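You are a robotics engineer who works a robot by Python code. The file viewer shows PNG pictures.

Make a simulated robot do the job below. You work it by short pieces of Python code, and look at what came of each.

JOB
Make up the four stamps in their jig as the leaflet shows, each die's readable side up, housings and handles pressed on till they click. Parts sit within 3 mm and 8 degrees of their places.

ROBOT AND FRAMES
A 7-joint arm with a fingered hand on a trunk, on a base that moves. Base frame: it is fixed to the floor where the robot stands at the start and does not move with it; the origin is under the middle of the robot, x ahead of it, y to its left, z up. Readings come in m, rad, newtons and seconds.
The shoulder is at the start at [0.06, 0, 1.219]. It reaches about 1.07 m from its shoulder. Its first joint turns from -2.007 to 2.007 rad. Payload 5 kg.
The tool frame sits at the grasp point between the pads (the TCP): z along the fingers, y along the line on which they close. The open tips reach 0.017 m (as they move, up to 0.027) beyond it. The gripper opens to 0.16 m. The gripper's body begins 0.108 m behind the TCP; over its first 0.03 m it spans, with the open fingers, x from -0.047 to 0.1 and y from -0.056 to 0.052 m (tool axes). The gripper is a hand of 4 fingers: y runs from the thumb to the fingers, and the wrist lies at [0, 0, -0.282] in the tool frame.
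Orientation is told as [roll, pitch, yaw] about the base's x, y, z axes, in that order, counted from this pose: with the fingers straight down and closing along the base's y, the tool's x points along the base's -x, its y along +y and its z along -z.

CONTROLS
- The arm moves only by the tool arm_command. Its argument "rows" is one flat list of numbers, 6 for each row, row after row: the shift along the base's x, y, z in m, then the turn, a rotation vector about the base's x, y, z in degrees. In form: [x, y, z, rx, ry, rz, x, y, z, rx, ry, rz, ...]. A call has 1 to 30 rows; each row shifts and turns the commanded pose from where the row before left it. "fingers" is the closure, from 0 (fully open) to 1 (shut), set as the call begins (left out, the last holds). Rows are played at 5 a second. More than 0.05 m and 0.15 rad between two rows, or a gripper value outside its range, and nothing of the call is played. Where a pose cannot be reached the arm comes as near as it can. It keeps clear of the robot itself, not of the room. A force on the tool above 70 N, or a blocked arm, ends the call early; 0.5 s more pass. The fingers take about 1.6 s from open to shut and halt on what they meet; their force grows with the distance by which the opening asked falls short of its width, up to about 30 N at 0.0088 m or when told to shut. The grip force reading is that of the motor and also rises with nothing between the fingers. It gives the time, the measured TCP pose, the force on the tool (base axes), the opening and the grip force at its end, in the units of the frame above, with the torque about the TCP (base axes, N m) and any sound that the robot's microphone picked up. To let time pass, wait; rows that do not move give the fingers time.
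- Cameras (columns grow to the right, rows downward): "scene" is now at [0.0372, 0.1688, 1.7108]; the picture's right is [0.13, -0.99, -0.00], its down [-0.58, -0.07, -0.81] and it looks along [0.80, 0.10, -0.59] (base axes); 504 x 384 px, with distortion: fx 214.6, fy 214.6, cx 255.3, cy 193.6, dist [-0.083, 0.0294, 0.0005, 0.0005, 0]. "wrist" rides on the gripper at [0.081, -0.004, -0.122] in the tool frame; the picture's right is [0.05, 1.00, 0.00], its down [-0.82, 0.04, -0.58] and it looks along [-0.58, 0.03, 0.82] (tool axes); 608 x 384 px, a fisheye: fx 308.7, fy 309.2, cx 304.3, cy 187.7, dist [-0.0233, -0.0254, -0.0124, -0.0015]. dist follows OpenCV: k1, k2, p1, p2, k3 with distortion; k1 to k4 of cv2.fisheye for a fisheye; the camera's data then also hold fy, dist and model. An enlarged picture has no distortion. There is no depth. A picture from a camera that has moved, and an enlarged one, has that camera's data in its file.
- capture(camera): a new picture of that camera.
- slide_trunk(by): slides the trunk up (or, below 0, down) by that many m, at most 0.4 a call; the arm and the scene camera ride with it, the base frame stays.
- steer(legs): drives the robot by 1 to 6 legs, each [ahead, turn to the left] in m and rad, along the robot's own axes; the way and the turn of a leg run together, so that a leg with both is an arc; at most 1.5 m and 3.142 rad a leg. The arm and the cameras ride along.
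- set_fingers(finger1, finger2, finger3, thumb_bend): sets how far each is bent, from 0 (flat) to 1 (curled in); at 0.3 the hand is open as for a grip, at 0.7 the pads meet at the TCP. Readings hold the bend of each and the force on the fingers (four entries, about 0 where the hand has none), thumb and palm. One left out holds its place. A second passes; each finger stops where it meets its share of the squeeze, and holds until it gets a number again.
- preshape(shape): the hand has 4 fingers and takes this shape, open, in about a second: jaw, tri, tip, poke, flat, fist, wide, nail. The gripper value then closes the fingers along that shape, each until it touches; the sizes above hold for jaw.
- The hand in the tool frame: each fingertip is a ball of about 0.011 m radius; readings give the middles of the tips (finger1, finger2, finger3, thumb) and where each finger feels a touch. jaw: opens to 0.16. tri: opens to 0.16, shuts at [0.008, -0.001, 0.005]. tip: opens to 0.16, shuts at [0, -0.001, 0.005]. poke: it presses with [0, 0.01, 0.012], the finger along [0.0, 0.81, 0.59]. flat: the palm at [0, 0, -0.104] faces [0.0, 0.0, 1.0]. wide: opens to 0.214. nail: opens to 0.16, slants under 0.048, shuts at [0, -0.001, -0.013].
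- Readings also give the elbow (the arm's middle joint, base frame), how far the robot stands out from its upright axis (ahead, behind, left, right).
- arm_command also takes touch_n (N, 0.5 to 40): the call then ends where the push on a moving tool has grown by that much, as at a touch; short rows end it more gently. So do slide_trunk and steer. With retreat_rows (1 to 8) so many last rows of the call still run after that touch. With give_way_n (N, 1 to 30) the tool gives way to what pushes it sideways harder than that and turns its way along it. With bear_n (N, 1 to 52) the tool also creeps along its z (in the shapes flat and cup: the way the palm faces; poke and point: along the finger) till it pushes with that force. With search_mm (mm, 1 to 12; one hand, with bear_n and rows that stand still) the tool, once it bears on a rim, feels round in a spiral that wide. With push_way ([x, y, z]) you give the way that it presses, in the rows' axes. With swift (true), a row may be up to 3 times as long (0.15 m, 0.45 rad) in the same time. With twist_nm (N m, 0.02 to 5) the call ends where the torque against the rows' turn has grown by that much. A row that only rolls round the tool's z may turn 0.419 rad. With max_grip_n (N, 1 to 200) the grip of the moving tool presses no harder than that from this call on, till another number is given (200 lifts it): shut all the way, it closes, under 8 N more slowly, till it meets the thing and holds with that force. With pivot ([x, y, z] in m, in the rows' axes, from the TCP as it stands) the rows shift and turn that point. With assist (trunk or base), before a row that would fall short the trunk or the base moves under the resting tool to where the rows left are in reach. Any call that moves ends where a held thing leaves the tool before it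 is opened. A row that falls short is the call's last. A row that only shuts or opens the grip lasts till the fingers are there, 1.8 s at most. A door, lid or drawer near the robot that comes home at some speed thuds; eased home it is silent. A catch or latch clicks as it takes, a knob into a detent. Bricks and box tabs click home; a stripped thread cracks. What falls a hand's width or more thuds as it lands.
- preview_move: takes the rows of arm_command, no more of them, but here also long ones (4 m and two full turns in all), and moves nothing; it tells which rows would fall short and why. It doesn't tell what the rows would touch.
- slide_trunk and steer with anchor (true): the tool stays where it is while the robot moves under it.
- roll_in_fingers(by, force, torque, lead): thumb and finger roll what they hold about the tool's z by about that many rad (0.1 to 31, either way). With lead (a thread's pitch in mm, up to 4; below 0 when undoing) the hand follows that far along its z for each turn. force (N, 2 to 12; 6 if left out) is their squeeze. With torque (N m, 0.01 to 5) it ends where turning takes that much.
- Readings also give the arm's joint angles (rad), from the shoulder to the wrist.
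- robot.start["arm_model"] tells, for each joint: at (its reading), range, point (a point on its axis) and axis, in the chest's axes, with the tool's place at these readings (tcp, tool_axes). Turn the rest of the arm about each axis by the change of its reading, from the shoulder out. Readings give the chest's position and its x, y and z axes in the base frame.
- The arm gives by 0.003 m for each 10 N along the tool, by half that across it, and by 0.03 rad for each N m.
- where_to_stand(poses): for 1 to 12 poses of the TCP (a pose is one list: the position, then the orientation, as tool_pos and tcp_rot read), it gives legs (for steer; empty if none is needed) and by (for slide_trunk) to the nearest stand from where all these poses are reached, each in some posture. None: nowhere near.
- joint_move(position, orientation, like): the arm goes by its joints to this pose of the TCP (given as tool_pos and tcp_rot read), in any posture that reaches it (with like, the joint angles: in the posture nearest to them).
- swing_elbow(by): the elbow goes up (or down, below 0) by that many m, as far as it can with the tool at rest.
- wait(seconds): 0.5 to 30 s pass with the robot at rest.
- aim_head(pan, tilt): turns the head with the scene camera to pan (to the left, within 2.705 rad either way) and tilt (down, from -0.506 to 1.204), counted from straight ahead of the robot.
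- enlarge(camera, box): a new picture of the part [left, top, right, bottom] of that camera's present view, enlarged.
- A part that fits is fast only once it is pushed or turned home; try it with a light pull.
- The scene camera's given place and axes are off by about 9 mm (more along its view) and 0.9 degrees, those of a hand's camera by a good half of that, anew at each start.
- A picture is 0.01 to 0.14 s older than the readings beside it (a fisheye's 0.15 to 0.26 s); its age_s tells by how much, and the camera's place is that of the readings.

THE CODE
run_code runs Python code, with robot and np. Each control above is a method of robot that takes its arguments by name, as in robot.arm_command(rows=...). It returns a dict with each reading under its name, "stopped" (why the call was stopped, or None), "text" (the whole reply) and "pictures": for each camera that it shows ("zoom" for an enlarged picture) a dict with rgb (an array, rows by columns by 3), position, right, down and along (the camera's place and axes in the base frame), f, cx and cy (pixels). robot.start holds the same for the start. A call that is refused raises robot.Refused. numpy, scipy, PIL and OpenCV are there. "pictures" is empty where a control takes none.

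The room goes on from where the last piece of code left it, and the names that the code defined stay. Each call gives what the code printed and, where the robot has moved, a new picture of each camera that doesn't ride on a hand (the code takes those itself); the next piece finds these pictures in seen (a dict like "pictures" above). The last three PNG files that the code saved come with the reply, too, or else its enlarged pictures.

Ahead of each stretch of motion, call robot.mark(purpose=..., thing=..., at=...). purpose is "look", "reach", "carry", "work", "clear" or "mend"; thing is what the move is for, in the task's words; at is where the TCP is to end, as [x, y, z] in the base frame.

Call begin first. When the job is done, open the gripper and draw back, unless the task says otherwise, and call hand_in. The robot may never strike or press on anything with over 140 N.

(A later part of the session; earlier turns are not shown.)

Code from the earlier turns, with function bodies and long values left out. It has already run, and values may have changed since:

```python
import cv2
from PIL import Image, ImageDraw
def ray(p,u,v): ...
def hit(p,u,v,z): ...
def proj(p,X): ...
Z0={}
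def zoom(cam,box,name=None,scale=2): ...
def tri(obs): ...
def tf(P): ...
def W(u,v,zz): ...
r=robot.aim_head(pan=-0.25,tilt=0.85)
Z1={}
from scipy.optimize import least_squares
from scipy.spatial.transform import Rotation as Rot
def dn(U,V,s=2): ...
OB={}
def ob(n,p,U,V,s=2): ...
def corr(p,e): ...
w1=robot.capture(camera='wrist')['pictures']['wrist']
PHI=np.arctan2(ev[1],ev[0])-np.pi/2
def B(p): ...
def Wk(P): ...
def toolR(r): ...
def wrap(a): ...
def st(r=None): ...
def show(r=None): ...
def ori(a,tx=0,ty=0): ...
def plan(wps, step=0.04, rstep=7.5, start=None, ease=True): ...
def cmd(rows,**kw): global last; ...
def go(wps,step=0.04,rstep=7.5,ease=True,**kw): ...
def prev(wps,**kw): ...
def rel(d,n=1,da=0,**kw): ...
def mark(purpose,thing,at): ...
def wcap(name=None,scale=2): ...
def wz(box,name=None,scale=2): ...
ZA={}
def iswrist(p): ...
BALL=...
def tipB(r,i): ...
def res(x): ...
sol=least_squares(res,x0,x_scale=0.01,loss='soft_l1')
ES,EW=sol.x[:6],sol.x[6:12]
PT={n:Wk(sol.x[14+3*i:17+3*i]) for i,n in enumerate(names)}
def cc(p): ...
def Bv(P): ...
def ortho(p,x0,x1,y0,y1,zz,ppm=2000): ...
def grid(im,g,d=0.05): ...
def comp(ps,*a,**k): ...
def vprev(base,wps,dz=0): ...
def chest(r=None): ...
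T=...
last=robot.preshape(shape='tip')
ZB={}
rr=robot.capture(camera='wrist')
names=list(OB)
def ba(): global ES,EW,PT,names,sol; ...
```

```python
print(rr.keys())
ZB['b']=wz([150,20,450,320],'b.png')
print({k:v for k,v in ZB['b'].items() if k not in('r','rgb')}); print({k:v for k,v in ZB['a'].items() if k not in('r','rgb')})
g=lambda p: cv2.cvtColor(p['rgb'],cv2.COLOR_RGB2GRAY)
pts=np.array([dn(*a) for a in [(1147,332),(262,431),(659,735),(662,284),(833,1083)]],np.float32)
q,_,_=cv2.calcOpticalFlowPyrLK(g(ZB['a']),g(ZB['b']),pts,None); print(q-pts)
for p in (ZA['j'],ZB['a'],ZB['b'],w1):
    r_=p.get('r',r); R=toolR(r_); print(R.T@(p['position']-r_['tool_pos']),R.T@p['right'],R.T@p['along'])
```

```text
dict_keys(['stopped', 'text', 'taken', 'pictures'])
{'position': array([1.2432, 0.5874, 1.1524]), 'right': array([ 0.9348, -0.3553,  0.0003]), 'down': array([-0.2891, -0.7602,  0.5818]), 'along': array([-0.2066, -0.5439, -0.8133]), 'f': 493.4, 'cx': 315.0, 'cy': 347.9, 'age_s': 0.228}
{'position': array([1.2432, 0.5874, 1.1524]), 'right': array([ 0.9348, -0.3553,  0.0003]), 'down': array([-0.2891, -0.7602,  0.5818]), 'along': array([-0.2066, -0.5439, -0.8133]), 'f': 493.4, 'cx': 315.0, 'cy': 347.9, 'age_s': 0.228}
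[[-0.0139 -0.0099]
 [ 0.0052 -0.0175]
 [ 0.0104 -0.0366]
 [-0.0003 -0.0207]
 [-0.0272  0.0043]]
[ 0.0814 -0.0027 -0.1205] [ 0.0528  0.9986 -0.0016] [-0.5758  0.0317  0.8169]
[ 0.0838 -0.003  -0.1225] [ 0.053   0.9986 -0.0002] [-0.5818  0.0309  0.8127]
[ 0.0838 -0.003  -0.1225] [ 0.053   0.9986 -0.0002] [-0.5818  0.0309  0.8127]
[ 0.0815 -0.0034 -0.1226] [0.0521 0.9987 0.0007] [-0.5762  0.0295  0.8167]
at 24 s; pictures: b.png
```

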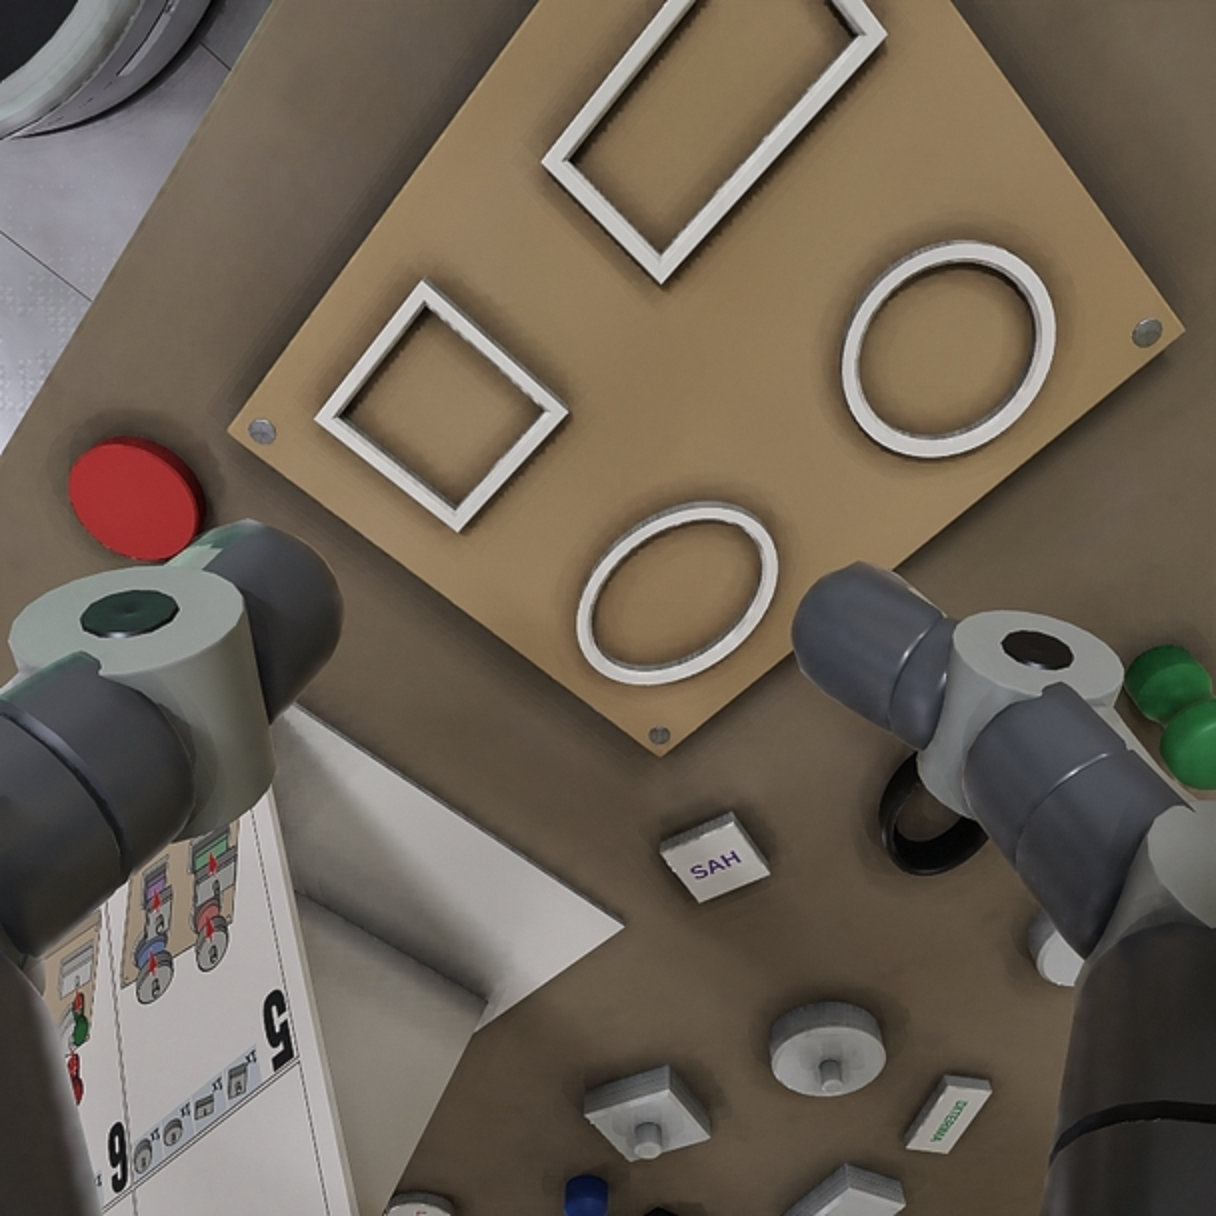

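```python
w1['r']=r
def camR(p):
    R=np.stack([p['right'],p['down'],p['along']],1).astype(float); U_,_,Vt=np.linalg.svd(R); return U_@Vt
M0=np.stack([[0.0526,0.9986,0.0],[0,0,0],[-0.577,0.0305,0.8162]],1); M0[:,1]=np.cross(M0[:,2],M0[:,0]); U_,_,Vt=np.linalg.svd(M0); M0=U_@Vt
T0=np.array([0.0815,-0.0035,-0.122])
DV={}
def vid(p): return ('w',p['r']['time_s']) if iswrist(p) else ('s',)+tuple(np.round(p['position'],4))
def campose(p,ew=None,es=None,dv=None):
    ew=EW if ew is None else ew; es=ES if es is None else es
    dv=DV.get(vid(p),np.zeros(6)) if dv is None else dv
    if iswrist(p):
        R=Rot.from_rotvec(dv[3:]).as_matrix()@toolR(p['r']); t=np.array(p['r']['tool_pos'])+dv[:3]
        return R@M0@Rot.from_rotvec(ew[3:]).as_matrix(), t+R@(T0+M0@ew[:3])
    R=Rot.from_rotvec(dv[3:]).as_matrix()@camR(p)
    return R@Rot.from_rotvec(es[3:]).as_matrix(), np.array(p['position'])+dv[:3]+R@es[:3]
def cc(p,**k):
    R,t=campose(p,**k); q=dict(p); q['position']=t; q['right'],q['down'],q['along']=R.T; return q
def ba(verbose=True,sw=(0.0006,0.002),ss=(0.0015,0.003)):
    global ES,EW,PT,sol,names,RB
    names=[n for n in OB if len(OB[n])>1]
    pics={}
    for i,n in enumerate(names):
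        for p,u,v in OB[n]: pics.setdefault(id(p),[p,[],[]]); pics[id(p)][1].append(i); pics[id(p)][2].append((u,v))
    vs=sorted({vid(p) for p,_,_ in pics.values()}); nv=len(vs); o=14+6*nv
    def res(x):
        es,ew=x[:6],x[6:12]; out=[es[:3]/[0.005,0.005,0.009],es[3:]/0.009,ew[:3]/0.0035,ew[3:]/0.006]
        P=x[o:].reshape(-1,3); D=x[14:o].reshape(-1,6)
        for v_,d in zip(vs,D):
            s_=sw if v_[0]=='w' else ss; out+= [d[:3]/s_[0],d[3:]/s_[1]]
        for p,ii,uv in pics.values():
            e=((proj(cc(p,ew=ew,es=es,dv=D[vs.index(vid(p))]),P[ii])-np.array(uv))/0.5).ravel(); out.append(np.sign(e)*np.sqrt(2*(np.sqrt(1+e*e)-1)))
        for (p,i,pts) in BALL:
            C=tipB(p['r'],i); q=cc(p,ew=ew,dv=np.zeros(6))
            for U,V in pts:
                o_,d=ray(q,*dn(U,V)); out.append([(np.linalg.norm(np.cross(C-o_,d))-x[12+(i==1)])/0.0015])
        out.append((x[12:14]-0.0115)/0.001)
        return np.concatenate(out)
    x0=np.concatenate([ES,EW,[.0115,.0105]]+[DV.get(v_,np.zeros(6)) for v_ in vs]+[B(PT[n]) if n in PT else tri([(cc(p),u,v) for p,u,v in OB[n]]) for n in names])
    sol=least_squares(res,x0,x_scale=0.003,max_nfev=30)
    sd=np.sqrt(np.diag(np.linalg.inv(sol.jac.T@sol.jac)))
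    ES,EW,RB=sol.x[:6],sol.x[6:12],sol.x[12:14]
    print(sol.x[:14],'\n',sd[:14],np.std(sol.fun))
    for k,v_ in enumerate(vs): DV[v_]=sol.x[14+6*k:20+6*k]; print(v_[:2],DV[v_]*1000)
    PT={n:Wk(sol.x[o+3*i:o+3+3*i]) for i,n in enumerate(names)}
    if verbose:
        for n in names: print(n,PT[n],*[np.round(proj(cc(p),B(PT[n]))[0]-[u,v],1) for p,u,v in OB[n]])
ba()
```

```text
[ 0.0032  0.0039  0.0116  0.0051  0.0028  0.0073  0.0027  0.004   0.0007  0.0054 -0.0047 -0.0037  0.0109  0.0104] 
 [0.0024 0.0023 0.0039 0.0029 0.0029 0.0029 0.001  0.0008 0.0025 0.0028 0.0028 0.0028 0.0007 0.0007] 0.715408900054044
('s', np.float64(0.0372)) [ 0.2313  0.2978  0.08    2.1404 -0.9317  0.0643]
('s', np.float64(0.8848)) [-0.6165  0.1949 -0.4905  0.2514  1.7798 -0.4374]
('w', 16.2) [-0.0025  0.016   0.1537 -0.3235 -0.3322 -0.1482]
('w', 20.6) [-0.3379  0.0846 -0.5822  0.9154  1.7702  0.3814]
('w', 23.3) [ 0.4021 -0.1792  0.4942  0.1659 -0.9723 -0.1155]
sFL [-0.7232  0.0605  0.8679] [-0.  -0.1] [0.  0.3] [0.1 0.2]
sBL [-0.7219  0.2256  0.8677] [-0.3  0.1] [-0.1  0.2] [0. 0.] [0.1 0.2]
sFR [-0.5277  0.0586  0.8693] [ 0.4 -0.7] [0.2 0.4] [-0.   0.1] [ 0.  -0.1]
r1 [-0.7151  0.0739  0.8741] [ 0.3 -0.1] [-0.2 -1.9] [-0.3 -0.6]
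r2 [-0.7154  0.1162  0.8732] [-0.3 -0.1] [0.  0.2] [-0.1  0.4] [ 0.1 -0.1]
r3 [-0.6391  0.1161  0.8726] [-0.2 -0.1] [-0.1 -0.2] [-0.6  0.4] [ 0.2 -0.5]
r4 [-0.639   0.0735  0.8733] [0.9 0.1] [-0.   0.1] [ 0.4 -0.3] [-0.3  0.2]
q1 [-0.5957  0.0689  0.8725] [1.2 0.6] [ 0.1 -0.4] [ 0.4 -0.2] [-0.4 -0.1]
q2 [-0.5957  0.1207  0.873 ] [-1.2  0.2] [0.4 0.2] [0.3 0.3] [ 0.2 -0. ]
q3 [-0.5435  0.1202  0.8734] [-0.2  0.1] [-0.6 -0.2] [-0.4 -0.1] [0.1 0.1]
q4 [-0.5439  0.0678  0.8736] [-0.2 -0. ] [-0.1 -0.9] [-0.3 -0.7] [0.2 0.1]
redpad [-0.4731  0.0408  0.8584] [-0.1 -0.1] [0.2 0.7] [0.2 0.4]
ovpeg [-0.5783  0.4463  0.8762] [ 0.1 -0.2] [0.1 0.1]
ropeg [-0.4369  0.4234  0.8752] [ 0.3 -0.1] [0.1 0.3] [ 0.9 -0.2] [-0.5  0.4]
d1 [-0.4717  0.512   0.8559] [-0.6  0.7] [ 0.6 -0.6] [ 0.3 -0.4] [0.4 0.2]
d2 [-0.4589  0.4906  0.8553] [-0.1 -0.6] [0.4 0. ] [-0.8  0.3] [ 1.1 -2. ]
d3 [-0.4223  0.5414  0.8564] [0.1 0.1] [-0.7 -0.3] [-0.  -0.3] [-0.7  0.2]
d4 [-0.4098  0.5202  0.8563] [-0.1  0.1] [-0.2 -0.1] [-0.1  1.4] [-0.1 -0.7]
lTR [-0.0093  0.246   1.1157] [ 0. -0.] [-0.   0.2] [-0.1  0.3]
lBL [-0.4354  0.1021  0.8552] [ 0.4 -0.3] [-0. -0.] [-0.2 -0.3]
lTL [-0.4323  0.254   1.1165] [ 0.  -0.1] [0. 0.]
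lBR [-0.0102  0.0974  0.8518] [-1.1  3.5] [-0.2 -0.9] [ 0.1 -0.1]
ph [-0.2201  0.582   0.8975] [-0.1  0.3] [-0.1 -0.4]
tBR [0.031  0.6816 0.8446] [ 0.4 -1.7] [0.2 0.5]
lbase [-0.4303  0.2949  0.8531] [ 0.3 -0.1] [0.2 0.1] [-0.   0.2]
sBR [-0.5268  0.2232  0.8695] [0.1 0.3] [-0.1  0.4]
at 24 s; pictures: none, as the robot has not moved
```

```python
mark('reach','oval ring',(-0.62,0.12,1.03))
cp,ch=chest(); d=np.array([-0.315,-0.19])-cp[:2]; hd=np.degrees(np.arctan2(d[1],d[0]))
last=robot.steer(legs=[[0,float(np.radians(hd-ch))],[float(np.linalg.norm(d)),0]],anchor=True); show()
ZC={}
ZC['a']=wz([150,20,450,320],'b.png')
```

```text
t 33.5 stop None | p [-0.6191  0.1272  1.0316] rpy [ 0.2 -0.2 39.8] F [-0.3 -0.3  0.2] w 0.0519 grip 0.0
   tips [-0.0001, 0.0377, 0.0067] [0.0003, -0.0379, 0.0038] ff [0.0, 0.1, 0.0, 0.0, 0.0, 0.0] q [-0.206, 0.48, 1.164, 2.21, -0.876, 0.967, 0.513] elbow [-0.314   0.0722  1.5538] chest [-0.3131 -0.1822  1.2185] 72.6
at 34 s; pictures: scene, b.png
```

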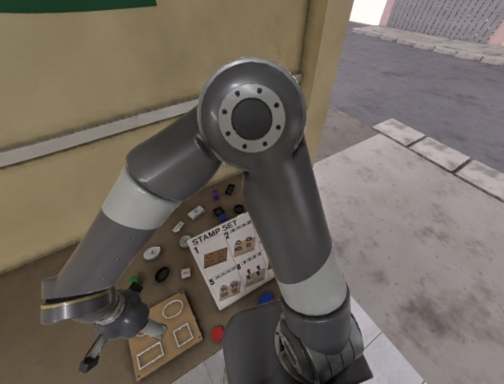

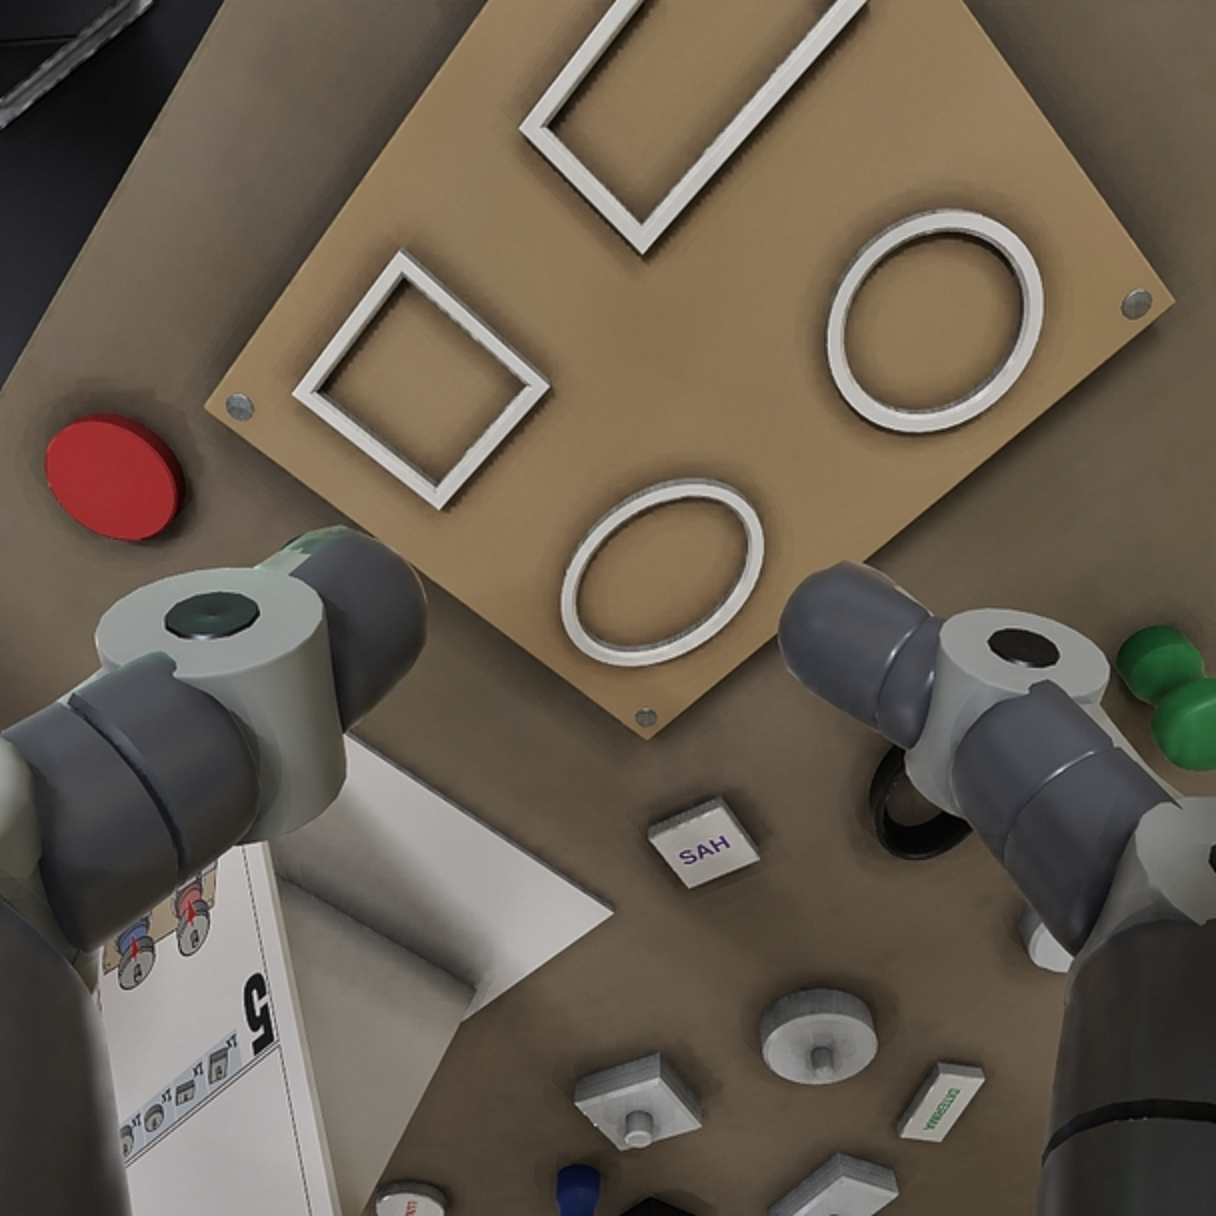

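```python
obsC=dict(sBL=(1137,304),sFR=(240,407),sBR=(646,717),r3=(644,255),r4=(519,127),q1=(402,250),q2=(551,385),q3=(441,510),q4=(292,392),lbase=(615,913),ropeg=(823,1069))
for n,a in obsC.items():
    print(n,(Wk(hit(cc(ZC['a']),*dn(*a),PT[n][2]))-PT[n])*1000)
mark('look','jig and parts',(-0.62,0.127,1.03))
rr=robot.aim_head(pan=0.55,tilt=1.0); last=rr; show()
```

```text
sBL [-1.2874  0.0913  0.    ]
sFR [-0.4923 -0.7122  0.    ]
sBR [-0.6707 -0.302   0.    ]
r3 [-0.7225 -0.2141  0.    ]
r4 [-1.2855 -0.7126  0.    ]
q1 [-1.1821 -0.9233  0.    ]
q2 [-0.8775 -0.5754  0.    ]
q3 [-0.5067 -0.0659  0.    ]
q4 [-0.601 -0.9    0.   ]
lbase [-0.5937  0.6158  0.    ]
ropeg [-0.3312 -0.1271  0.    ]
t 35.0 stop None | p [-0.619   0.1274  1.0315] rpy [ 0.2 -0.2 39.8] F [-0.  -0.3 -0.2] w 0.0519 grip 0.0
   tips [-0.0001, 0.0377, 0.0067] [0.0003, -0.0379, 0.0038] ff [0.0, 0.0, 0.0, 0.0, 0.1, 0.1] q [-0.206, 0.48, 1.164, 2.21, -0.876, 0.967, 0.511] elbow [-0.314   0.0722  1.5538] chest [-0.3131 -0.1821  1.2185] 72.6
at 35 s; pictures: scene
```

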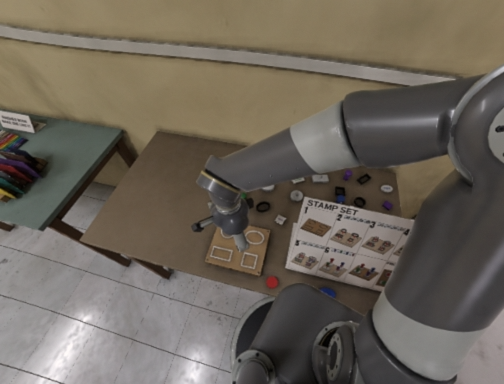

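```python
from scipy.ndimage import map_coordinates, gaussian_filter
def outline(kind,a,b,n=64):
    # a,b full sizes; returns points and outward normals
    if kind=='e':
        t=np.linspace(0,2*np.pi,n,endpoint=False); P=np.stack([a/2*np.cos(t),b/2*np.sin(t)],1); N=np.stack([np.cos(t)/a,np.sin(t)/b],1)
    else:
        s=np.linspace(-.86,.86,n//4); o=np.ones_like(s); zz=0*s
        P=np.concatenate([np.stack([a/2*o,b/2*s],1),np.stack([-a/2*s,b/2*o],1),np.stack([-a/2*o,-b/2*s],1),np.stack([a/2*s,-b/2*o],1)])
        N=np.concatenate([np.stack([o,zz],1),np.stack([zz,o],1),np.stack([-o,zz],1),np.stack([zz,-o],1)])
    return P,N/np.linalg.norm(N,axis=1)[:,None]
def model(m,n=64):
    # m: kind,x,y,z(bottom),th,a,b,h,[wall],[rx,ry], edges: list of (which,vis,pol)
    R=ori(m['th'],m.get('rx',0),m.get('ry',0)).as_matrix(); c=np.array([m['x'],m['y'],m['z']]); out=[]
    for which,vis,pol in m['edges']:
        w=m.get('wall',0) if which[0]=='i' else 0
        a,b=m['a'],(m['b'] if m.get('b') else m['a'])
        if which[0]=='p': P,N=outline('e',m['peg'],m['peg'],n//2); zz=m['h']+m['pegh']
        else: P,N=outline(m['kind'],a-2*w,b-2*w,n); zz=m['h'] if which[1]=='t' else 0
        if which[0]=='i': N=-N
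        out.append((np.c_[P,np.full(len(P),zz)]@R.T+c,np.c_[N,np.zeros(len(P))]@R.T,vis,pol))
    return out
def pj(q,P): return proj(q,Bv(P))
def finger_mask(p,q,P):
    # True where the sight line to P passes through the pinching fingers
    if not iswrist(p): return np.zeros(len(P),bool)
    r_=p['r']; R=toolR(r_); o=np.array(q['position']); D=Bv(P)-o; L=np.linalg.norm(D,axis=1); D=D/L[:,None]; m=np.zeros(len(P),bool)
    for i,sg in ((1,1),(3,-1)):
        t=np.array(r_['fingertips'][i]); nail=r_['shape']=='nail'
        d1=np.array([0,sg*(0.026 if nail else 0.018),-0.008 if nail else -0.022]); d2=d1+np.array([0,sg*0.022,-0.032])
        for c,rad in [(t,.0125),(t+d1*.5,.013),(t+d1,.017),((t+d1+t+d2)/2,.016),(t+d2,.019)]:
            C=np.array(r_['tool_pos'])+R@c-o; s=D@C; m|=(np.linalg.norm(C-D*s[:,None],axis=1)<rad)&(s<L+0.004)
    return m
def measure(p,q,m,rng,n=64,mask=None):
    if 'sm' not in p: p['sm']=gaussian_filter(np.sqrt(p['rgb'].astype(float)+4)*16,(0.8,0.8,0))
    cam=Wk(q['position']); out=[]
    for k,(P,N,vis,pol) in enumerate(model(m,n)):
        V=cam-P; fc=(V*N).sum(1)/np.linalg.norm(V,axis=1)
        ok={'all':np.ones(len(P),bool),'front':fc>0.04,'back':fc<-0.04}[vis]&~finger_mask(p,q,P)
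        if mask is not None: ok&=mask(P)
        uv=pj(q,P); T=pj(q,P+1e-4*np.cross([0,0,1],N))-uv; nn=np.stack([T[:,1],-T[:,0]],1); nn/=np.linalg.norm(nn,axis=1)[:,None]
        nn*=np.sign(((pj(q,P+1e-4*N)-uv)*nn).sum(1))[:,None]
        ppm=q['f']/np.abs((Bv(P)-q['position'])@q['along']).mean(); Rg=max(rng*ppm,1.6)
        s=np.arange(-Rg-1,Rg+1.01,0.25); tt=np.stack([-nn[:,1],nn[:,0]],1); prof=0
        for dt in (-1.5,0,1.5):
            S=uv[:,None]+nn[:,None]*s[None,:,None]+dt*tt[:,None]
            prof=prof+np.stack([map_coordinates(p['sm'][...,c],[S[...,1],S[...,0]],order=1,mode='nearest') for c in range(3)],-1)/3
        G=np.gradient(prof,0.25,axis=1)
        if isinstance(pol,(tuple,list)): g_=np.maximum(-G@np.array(pol,float),0)
        else: g_=np.linalg.norm(G,axis=2)/1.7 if pol==0 else np.maximum(-pol*G.mean(2),0)
        h,w=p['rgb'].shape[:2]; ok&=(uv[:,0]>3)&(uv[:,0]<w-4)&(uv[:,1]>3)&(uv[:,1]<h-4)
        j=np.argmax(g_*np.exp(-0.5*(s/Rg)**2),1); jj=np.clip(j,2,len(s)-3); I=np.arange(len(j))
        y0,y1,y2=g_[I,jj-2],g_[I,jj],g_[I,jj+2]; den=y0-2*y1+y2
        d=s[jj]+np.clip(np.where(den<-1e-6,0.25*(y0-y2)/np.minimum(den,-1e-6),0),-.7,.7)
        ok&=(y1>2.0)&(np.abs(d)<Rg+0.3)
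        out.append((k,np.where(ok)[0],(uv+nn*d[:,None])[ok],nn[ok],np.minimum(y1[ok]/8,1)))
    return out
SC=dict(x=1e-3,y=1e-3,z=1e-3,a=1e-3,b=1e-3,h=1e-3,wall=1e-3,peg=1e-3,pegh=1e-3,th=2,rx=2,ry=2)
def fit(m,ps,free=('x','y','th'),rngs=(0.004,0.003,0.002,0.0012,0.0008),mask=None,prior=6.,quiet=False):
    m=dict(m); m0=dict(m); qs=[cc(p) for p in ps]
    for rng in rngs:
        Ms=[measure(p,q,m,rng,mask=mask) for p,q in zip(ps,qs)]
        def f(x):
            mm=dict(m); mm.update({k:v*SC[k] for k,v in zip(free,x)}); E=model(mm); out=[]
            for q,M in zip(qs,Ms):
                for k,ii,tg,nn,w in M:
                    if len(ii): out.append(((pj(q,E[k][0][ii])-tg)*nn).sum(1)*w)
            return np.concatenate(out+[(x-np.array([m0[k]/SC[k] for k in free]))/prior])
        s=least_squares(f,[m[k]/SC[k] for k in free],loss='cauchy',f_scale=max(0.6,rng*500))
        m.update({k:float(v*SC[k]) for k,v in zip(free,s.x)})
    m['n']=len(s.fun); m['med']=float(np.median(np.abs(s.fun)))
    if not quiet: pm(m)
    return m
def pm(m): print({k:(round(v*1000,2) if SC.get(k)==1e-3 else round(v,2)) for k,v in m.items() if isinstance(v,(int,float))})
def overlay(p,ms,name=None,scale=2,crop=None,size=900):
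    q=cc(p); im=Image.fromarray(p['rgb']); o=np.zeros(2)
    if crop:
        U=np.concatenate([pj(q,P) for m in ms for P,_,_,_ in model(m)]); c=(U.max(0)+U.min(0))/2; rad=(U.max(0)-U.min(0)).max()/2*crop
        o=np.floor(c-rad); n=int(2*rad); im=im.crop((int(o[0]),int(o[1]),int(o[0])+n,int(o[1])+n)); scale=size/n
    im=Image.fromarray((255*(np.array(im)/255.)**0.75).astype(np.uint8)).resize((int(im.width*scale),int(im.height*scale)),Image.BICUBIC); D=ImageDraw.Draw(im); cam=Wk(q['position'])
    for m,col in zip(ms,[(255,0,255),(0,255,0),(0,255,255),(255,255,0)]*6):
        for P,N,vis,pol in model(m):
            fc=((cam-P)*N).sum(1); ok={'all':fc*0==0,'front':fc>0,'back':fc<0}[vis]
            for u,v in (pj(q,P)[ok]-o+.5)*scale: D.ellipse([u-1.3,v-1.3,u+1.3,v+1.3],fill=col)
    if name: im.save(name)
    return im
E_NEST=[('ot','all',1),('it','all',1)]
E_RING=[('ot','back',-1),('ob','front',-1),('it','back',-1),('ib','front',-1)]
E_DIE=[('ot','all',1),('ob','front',1)]
NEST=dict(sq=dict(kind='r',x=-.5697,y=.0943,z=.869,h=.0042,th=0,a=.052,b=0,wall=.0042,edges=E_NEST),
 re=dict(kind='r',x=-.6772,y=.095,z=.869,h=.0042,th=0,a=.076,b=.0425,wall=.0042,edges=E_NEST),
 ov=dict(kind='e',x=-.571,y=.1905,z=.869,h=.0042,th=0,a=.074,b=.055,wall=.0042,edges=E_NEST),
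 ro=dict(kind='e',x=-.679,y=.191,z=.869,h=.0042,th=0,a=.059,b=0,wall=.0042,edges=E_NEST))
for k in NEST:
    fr=['x','y','a','wall']+(['b'] if NEST[k]['b'] else [])+(['th'] if k!='ro' else [])
    NEST[k]=fit(NEST[k],[ZB['a']],fr,rngs=(.003,.002,.0015,.001))
overlay(ZB['a'],list(NEST.values()),'a.png')
ZC['s']=zoom('scene',[235,165,319,229],'b.png')
ZC['s2']=zoom('scene',[320,160,404,224],'c.png')
```

```text
{'x': -569.53, 'y': 94.06, 'z': 869.0, 'h': 4.2, 'th': -0.29, 'a': 52.43, 'b': 0, 'wall': 4.8, 'n': 133, 'med': 0.3}
{'x': -677.17, 'y': 94.78, 'z': 869.0, 'h': 4.2, 'th': -0.34, 'a': 76.67, 'b': 42.58, 'wall': 4.96, 'n': 96, 'med': 0.09}
{'x': -572.14, 'y': 186.45, 'z': 869.0, 'h': 4.2, 'th': -0.2, 'a': 74.41, 'b': 54.53, 'wall': 4.85, 'n': 134, 'med': 0.38}
{'x': -679.62, 'y': 187.36, 'z': 869.0, 'h': 4.2, 'th': 0, 'a': 58.49, 'b': 0, 'wall': 4.98, 'n': 132, 'med': 0.32}
at 35 s; pictures: a.png, b.png, c.png
```

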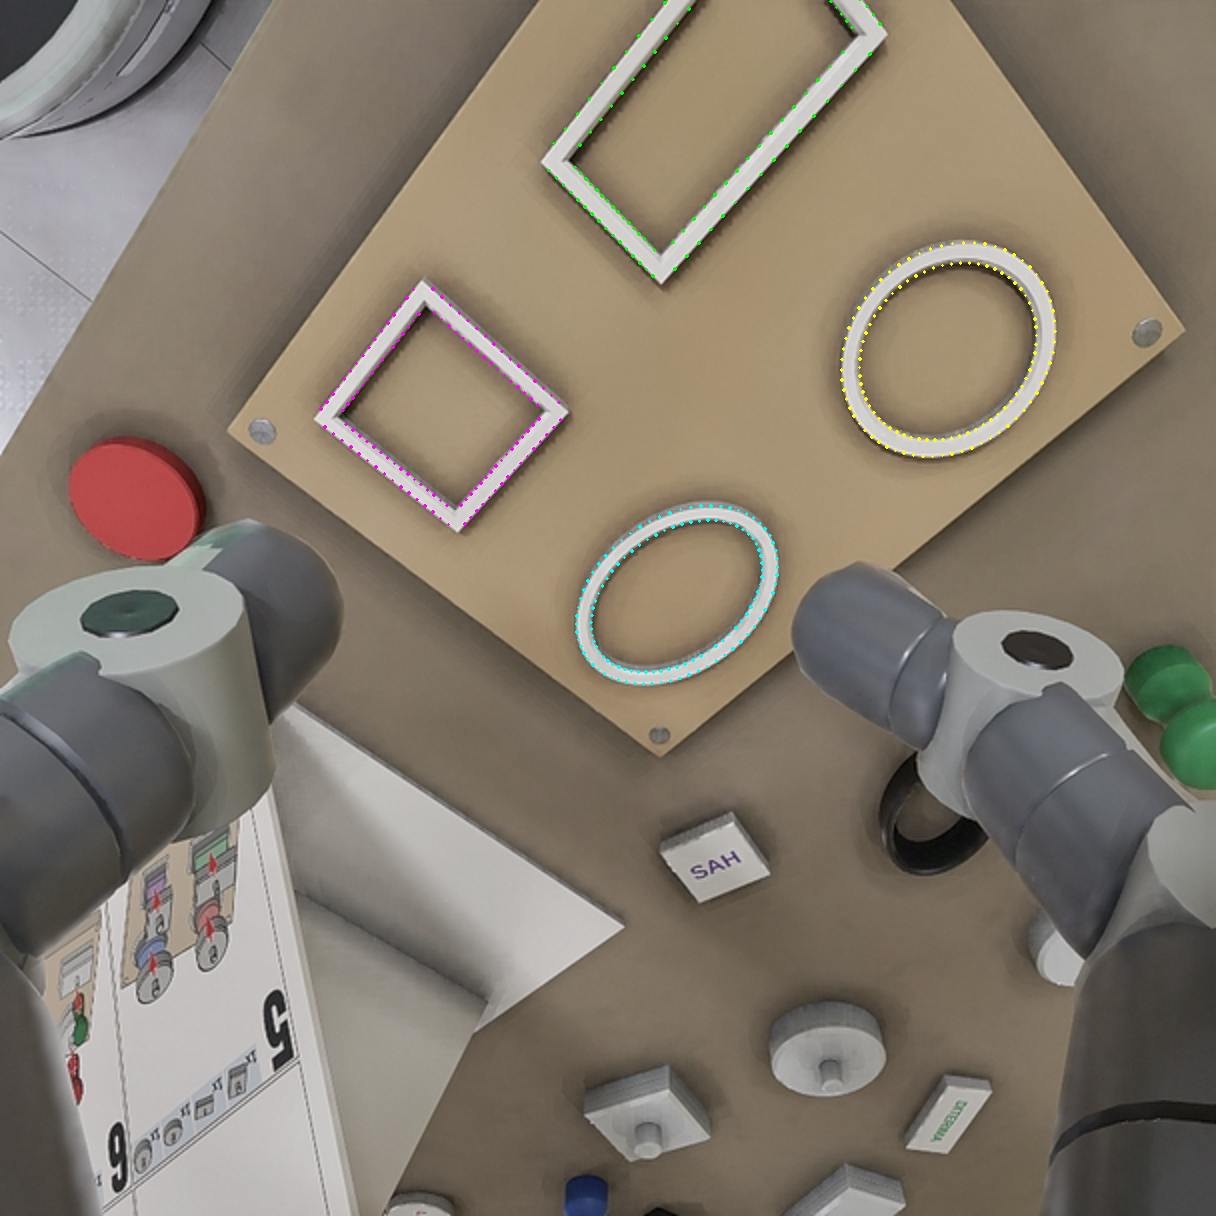

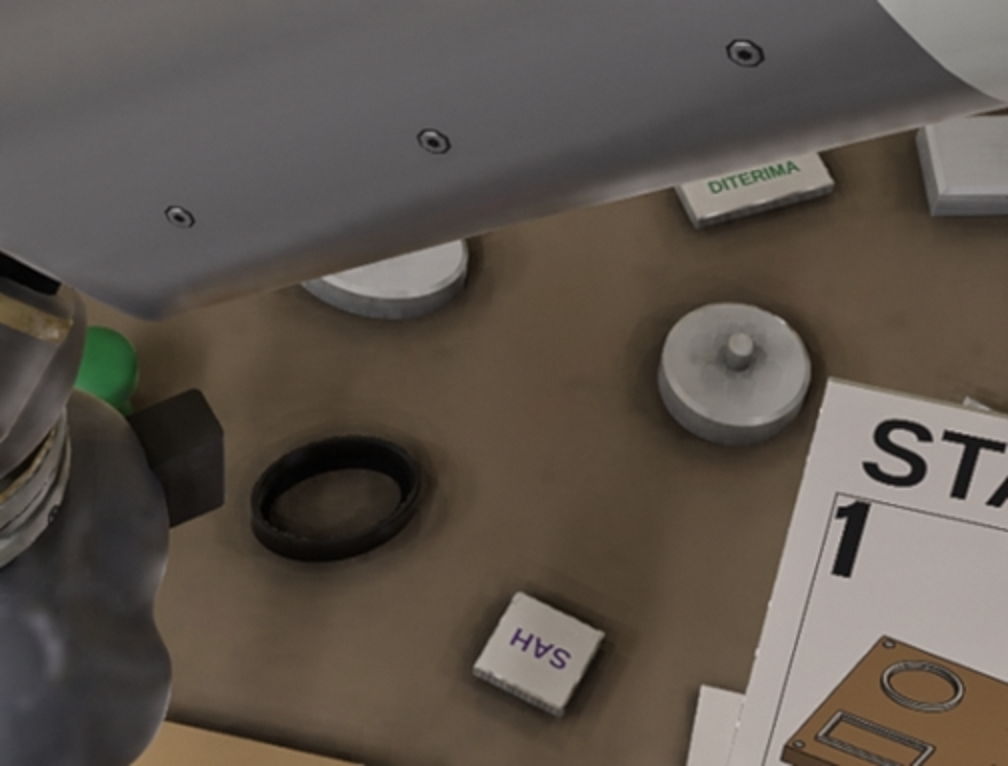

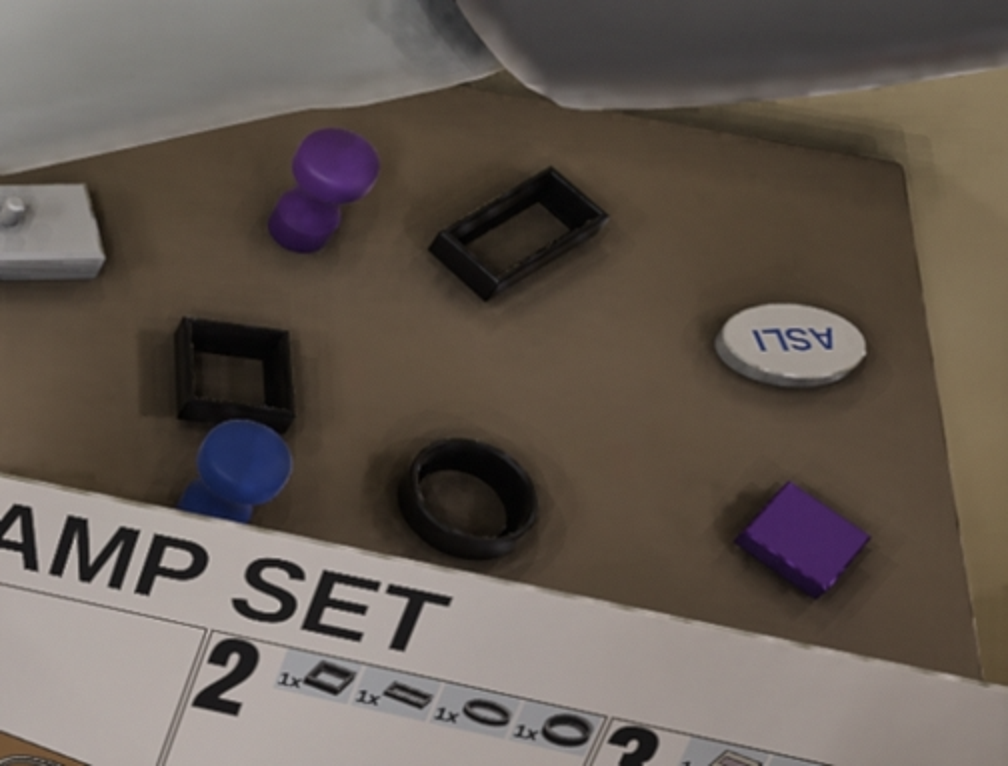

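```python
H=0.850
E_RO=[('ot','back',-1),('ob','front',-1)]
RING={}
m=dict(kind='e',x=-.571,y=.338,z=H,h=.012,th=38,a=.062,b=.042,wall=.003,edges=E_RO)
m=fit(m,[Z1['j'],ZC['s']],['x','y','th','a','b','h'],rngs=(.005,.004,.003,.002,.0015)); RING['ov']=m
def sheet(ims,name):
    w=sum(i.width for i in ims); h=max(i.height for i in ims); S=Image.new('RGB',(w,h)); x=0
    for i in ims: S.paste(i,(x,0)); x+=i.width
    S.save(name)
ims=[overlay(p,[m],crop=1.5,size=450) for p in (Z1['j'],ZC['s'])]; sheet(ims,'a.png')
ims=[]
for k,m in dict(sq=dict(kind='r',x=-.247,y=.498,th=2,a=.041,b=0),ro=dict(kind='e',x=-.158,y=.459,th=0,a=.047,b=0),re=dict(kind='r',x=-.133,y=.597,th=46,a=.065,b=.031)).items():
    m.update(z=H,h=.012,wall=.003,edges=E_RO)
    RING[k]=fit(m,[Z0['a'],ZC['s2']],['x','y','a','h']+(['th'] if k!='ro' else [])+(['b'] if m['b'] else []),rngs=(.005,.004,.003,.002,.0015))
    ims+=[overlay(p,[RING[k]],crop=1.5,size=260) for p in (Z0['a'],ZC['s2'])]
sheet(ims,'b.png')
```

```text
{'x': -571.3, 'y': 337.76, 'z': 850.0, 'h': 10.94, 'th': 32.98, 'a': 64.24, 'b': 44.08, 'wall': 3.0, 'n': 128, 'med': 0.25}
{'x': -245.52, 'y': 497.16, 'th': 3.88, 'a': 41.46, 'b': 0, 'z': 850.0, 'h': 12.31, 'wall': 3.0, 'n': 125, 'med': 0.3}
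{'x': -156.93, 'y': 459.22, 'th': 0, 'a': 46.15, 'b': 0, 'z': 850.0, 'h': 12.85, 'wall': 3.0, 'n': 126, 'med': 0.53}
{'x': -131.18, 'y': 598.71, 'th': 45.37, 'a': 67.1, 'b': 31.8, 'z': 850.0, 'h': 11.43, 'wall': 3.0, 'n': 102, 'med': 0.13}
at 35 s; pictures: a.png, b.png
```

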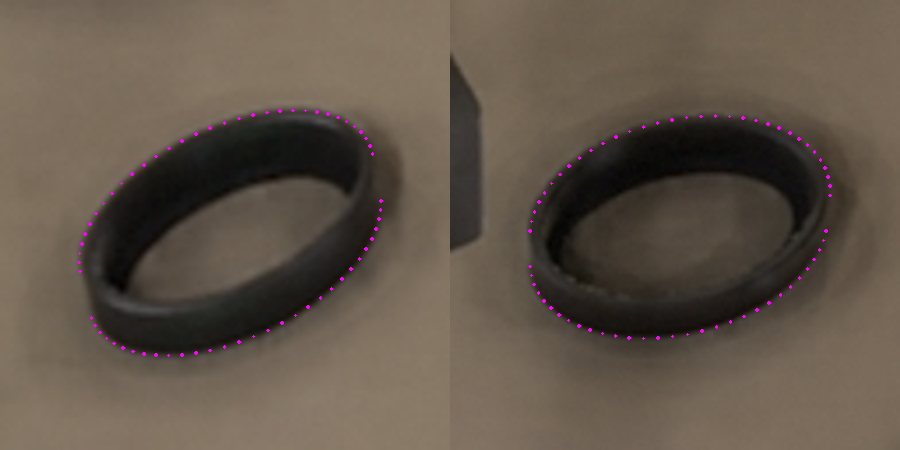

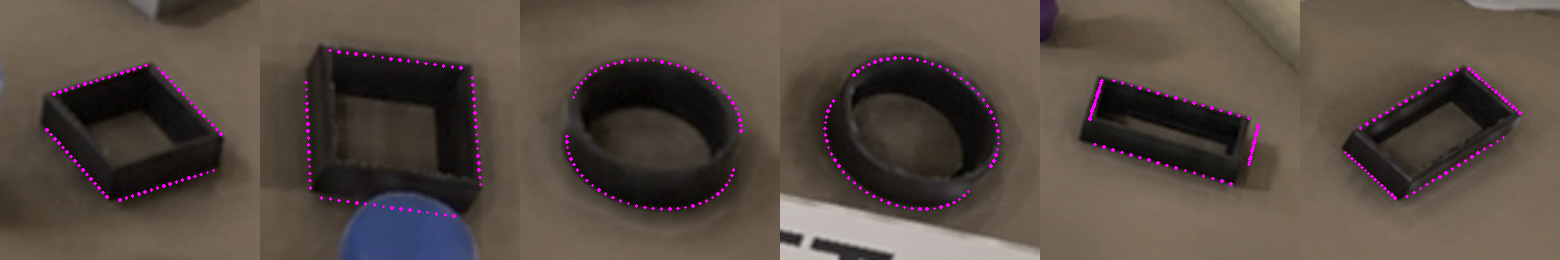

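```python
m=RING['ov']
mark('reach','oval ring',(m['x'],m['y'],0.869))
go([(-0.585,0.28,0.99,35),(m['x'],m['y'],0.905,33)],fingers=0.64)
def wzat(P,rad,name=None,scale=2):
    # enlarged wrist picture round a work-frame point
    p0=dict(w1); p0['r']=last; q=cc(p0); uv=pj(q,np.array([P]))[0]; px=rad*309/np.linalg.norm(B(P)-q['position'])
    px=max(px,40); box=[max(uv[0]-px,0),max(uv[1]-px,0),min(uv[0]+px,608),min(uv[1]+px,384)]
    return wz(box,name,scale)
p=wzat((m['x'],m['y'],H+.005),0.06)
m2=fit(m,[p],['x','y','th','a','b','h']); overlay(p,[m2],'a.png'); P1=p
```

```text
t 37.2 stop None | p [-0.5692  0.3366  0.9043] rpy [ 0.   0.  33.3] F [-0.  -0.3 -0.4] w 0.0574 grip 0.0
   tips [0.0001, 0.0385, 0.0063] [-0.0001, -0.0406, 0.0035] ff [0.1, 0.0, 0.0, 0.0, 0.1, 0.0] q [-0.241, 0.894, 0.785, 1.827, -1.115, 0.941, 0.351] elbow [-0.3013  0.1923  1.439 ] chest [-0.3137 -0.1834  1.2198] 72.6
   >> joints allow a turn about the tool's z of: [4.538, -3.316]
{'x': -570.81, 'y': 336.25, 'z': 850.0, 'h': 10.24, 'th': 29.13, 'a': 63.58, 'b': 42.8, 'wall': 3.0, 'n': 58, 'med': 0.38}
at 37 s; pictures: scene, a.png
```

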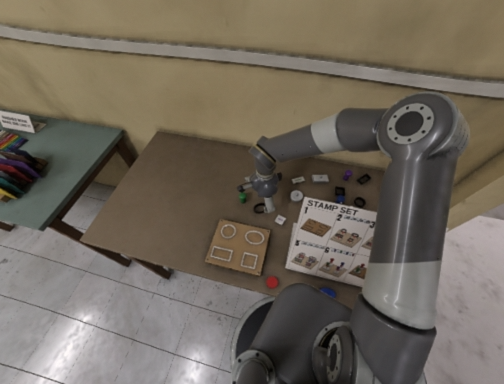

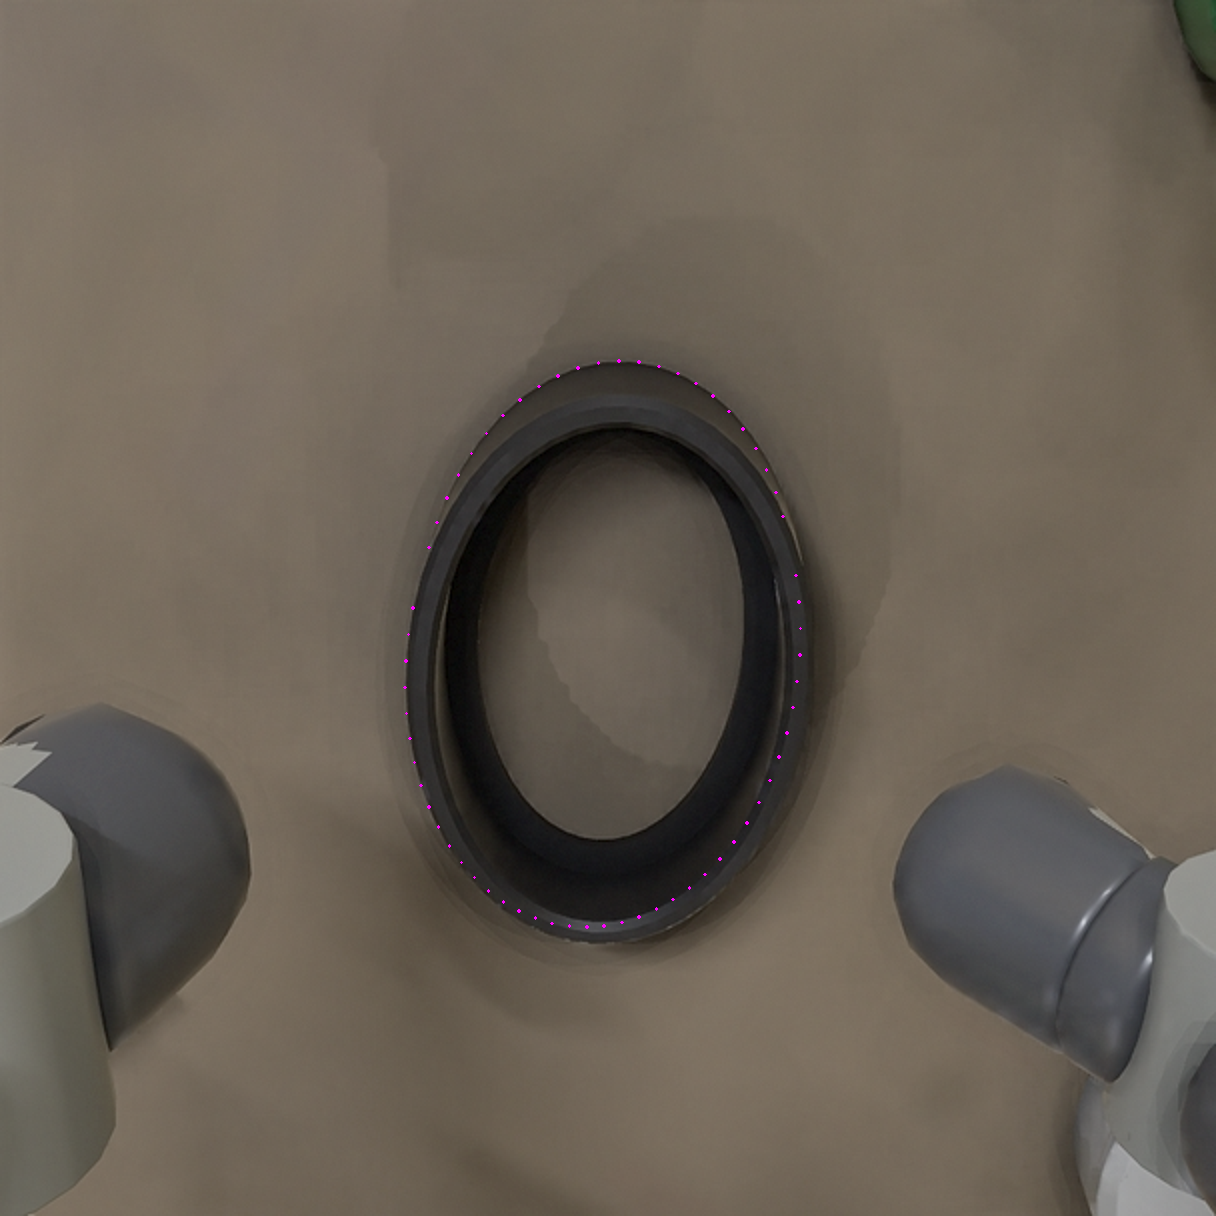

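```python
DK=(-1.5,0,1.0)
E_RO=[('ot','back',DK),('ob','front',-1)]
m['edges']=E_RO
m2=fit(m,[P1],['x','y','th','a','b','h'],rngs=(.005,.004,.003,.002,.001,.0006)); overlay(P1,[m2],'a.png',crop=1.3)
m3=fit(m,[P1],['x','y','th','z','h'],rngs=(.005,.004,.003,.002,.001,.0006))
```

```text
{'x': -570.44, 'y': 337.58, 'z': 850.0, 'h': 10.41, 'th': 32.1, 'a': 65.44, 'b': 44.5, 'wall': 3.0, 'n': 64, 'med': 0.1}
{'x': -571.0, 'y': 337.21, 'z': 850.26, 'h': 12.02, 'th': 32.08, 'a': 64.24, 'b': 44.08, 'wall': 3.0, 'n': 63, 'med': 0.11}
at 37 s; pictures: a.png
```

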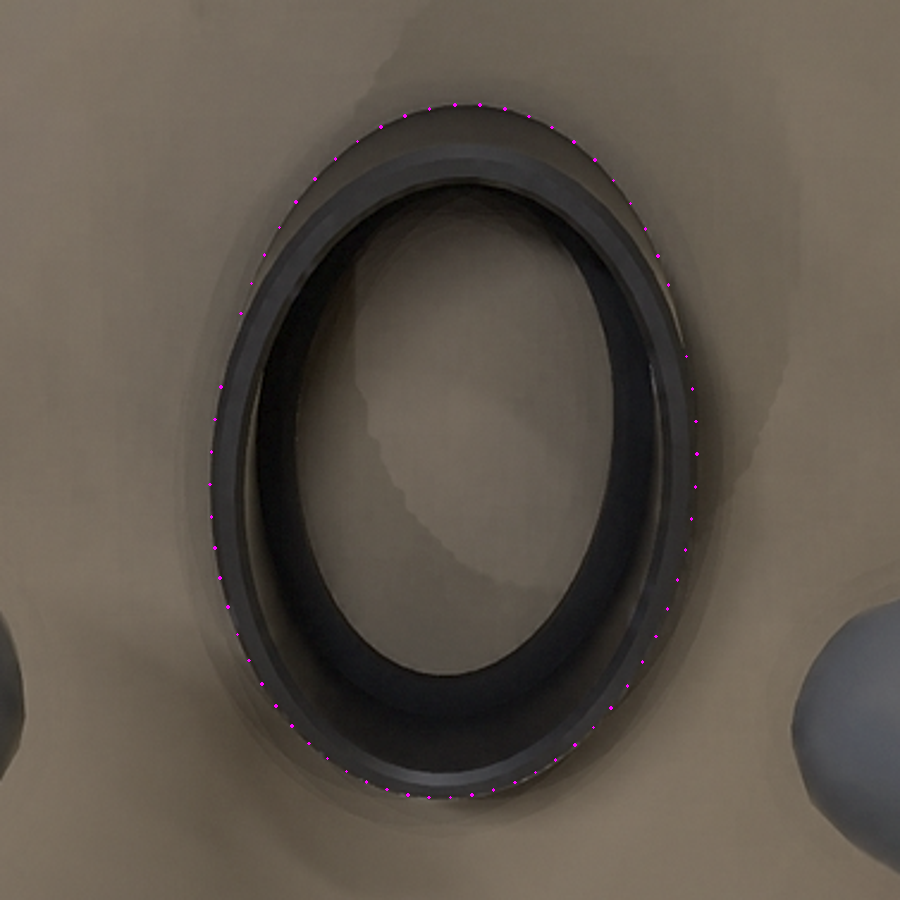

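```python
RING['ov']=m3
go([(m3['x'],m3['y'],0.876,32.1)],step=0.015,max_grip_n=6)
rel((0,0,-0.014),7,touch_n=2)
print(last['text'])
```

```text
t 38.6 stop None | p [-0.5719  0.3363  0.8768] rpy [-0.2  0.1 31.6] F [-0.4 -0.9 -0.4] w 0.0574 grip 0.1
   tips [0.0001, 0.0385, 0.0063] [-0.0001, -0.0406, 0.0035] ff [0.0, 0.0, 0.1, 0.0, 0.0, 0.1] q [-0.274, 0.939, 0.744, 1.813, -1.136, 0.899, 0.412] elbow [-0.3125  0.2041  1.4253] chest [-0.3136 -0.1831  1.2198] 72.6
   >> joints allow a turn about the tool's z of: [4.363, -3.491]
t 40.3 stop stopped in row 6: the force on the tool changed by as much as was asked; the commanded pose now lies on the row's line, as far along as the tool got | p [-0.5726  0.3377  0.8693] rpy [-0.1  0.  31.8] F [0.8 0.2 1.3] w 0.0572 grip 0.1
   tips [0.0001, 0.0385, 0.0063] [-0.0001, -0.0406, 0.0035] ff [0.0, 1.4, 0.0, 0.0, 0.1, 0.1] q [-0.284, 0.953, 0.73, 1.808, -1.143, 0.881, 0.424] elbow [-0.3133  0.2075  1.4175] chest [-0.3134 -0.1833  1.2197] 72.6
   >> touch: [-, [0.0006, 0.0392, 0.0188], -, -]
   >> joints allow a turn about the tool's z of: [4.363, -3.491]
   >> stopped in row 6: the force on the tool changed by as much as was asked; the commanded pose now lies on the row's line, as far along as the tool got
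time_s: 40.3
tool_pos: [1.2665, 0.2935, 0.8693]
tcp_rot: [-0.002, 0.0, -2.129]
ft_force: [-0.6, -0.5, 1.3]
ft_torque: [-0.05, -0.06, -0.05]
width: 0.0572
finger_force: 0.1
shape: tip
bend: [0.01, 0.56, 0.02, 0.56]
finger forces: [0.0, 1.4, 0.0, 0.0, 0.1, 0.1]
fingertips: [[0.03, 0.1246, -0.0143], [0.0001, 0.0385, 0.0063], [-0.0297, 0.125, -0.0152], [-0.0001, -0.0406, 0.0035]]
touch: [-, [0.0006, 0.0392, 0.0188], -, -]
joint angles: [-0.284, 0.953, 0.73, 1.808, -1.143, 0.881, 0.424]
elbow: [0.9764, 0.2958, 1.4175]
joints allow a turn about the tool's z of: [4.363, -3.491]
trunk travel left (down, up): [-0.829, 0.161]
robot x, y, heading: [0.8012, 0.6434, -1.417]
stands out: [0.54, 0.302, 0.536, 0.345]
chest position: [0.804, 0.6465, 1.2197]
chest axes: [[0.1511, -0.9885, 0.0], [0.9885, 0.1511, -0.0001], [0.0001, 0.0, 1.0]]
head pan, tilt: [0.548, 1.0]
stopped in row 6: the force on the tool changed by as much as was asked; the commanded pose now lies on the row's line, as far along as the tool got
at 40 s; pictures: scene
```

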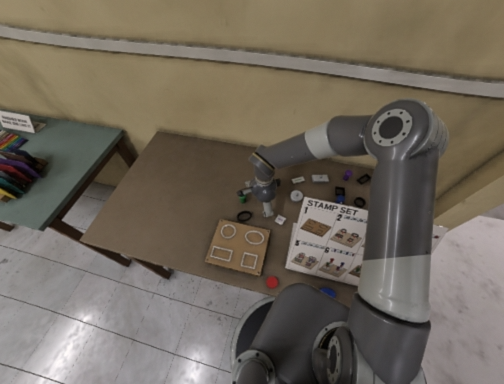

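```python
wcap('a.png'); ZD=zoom('scene',[215,170,299,234],'b.png')
```

```text
at 40 s; pictures: a.png, b.png
```

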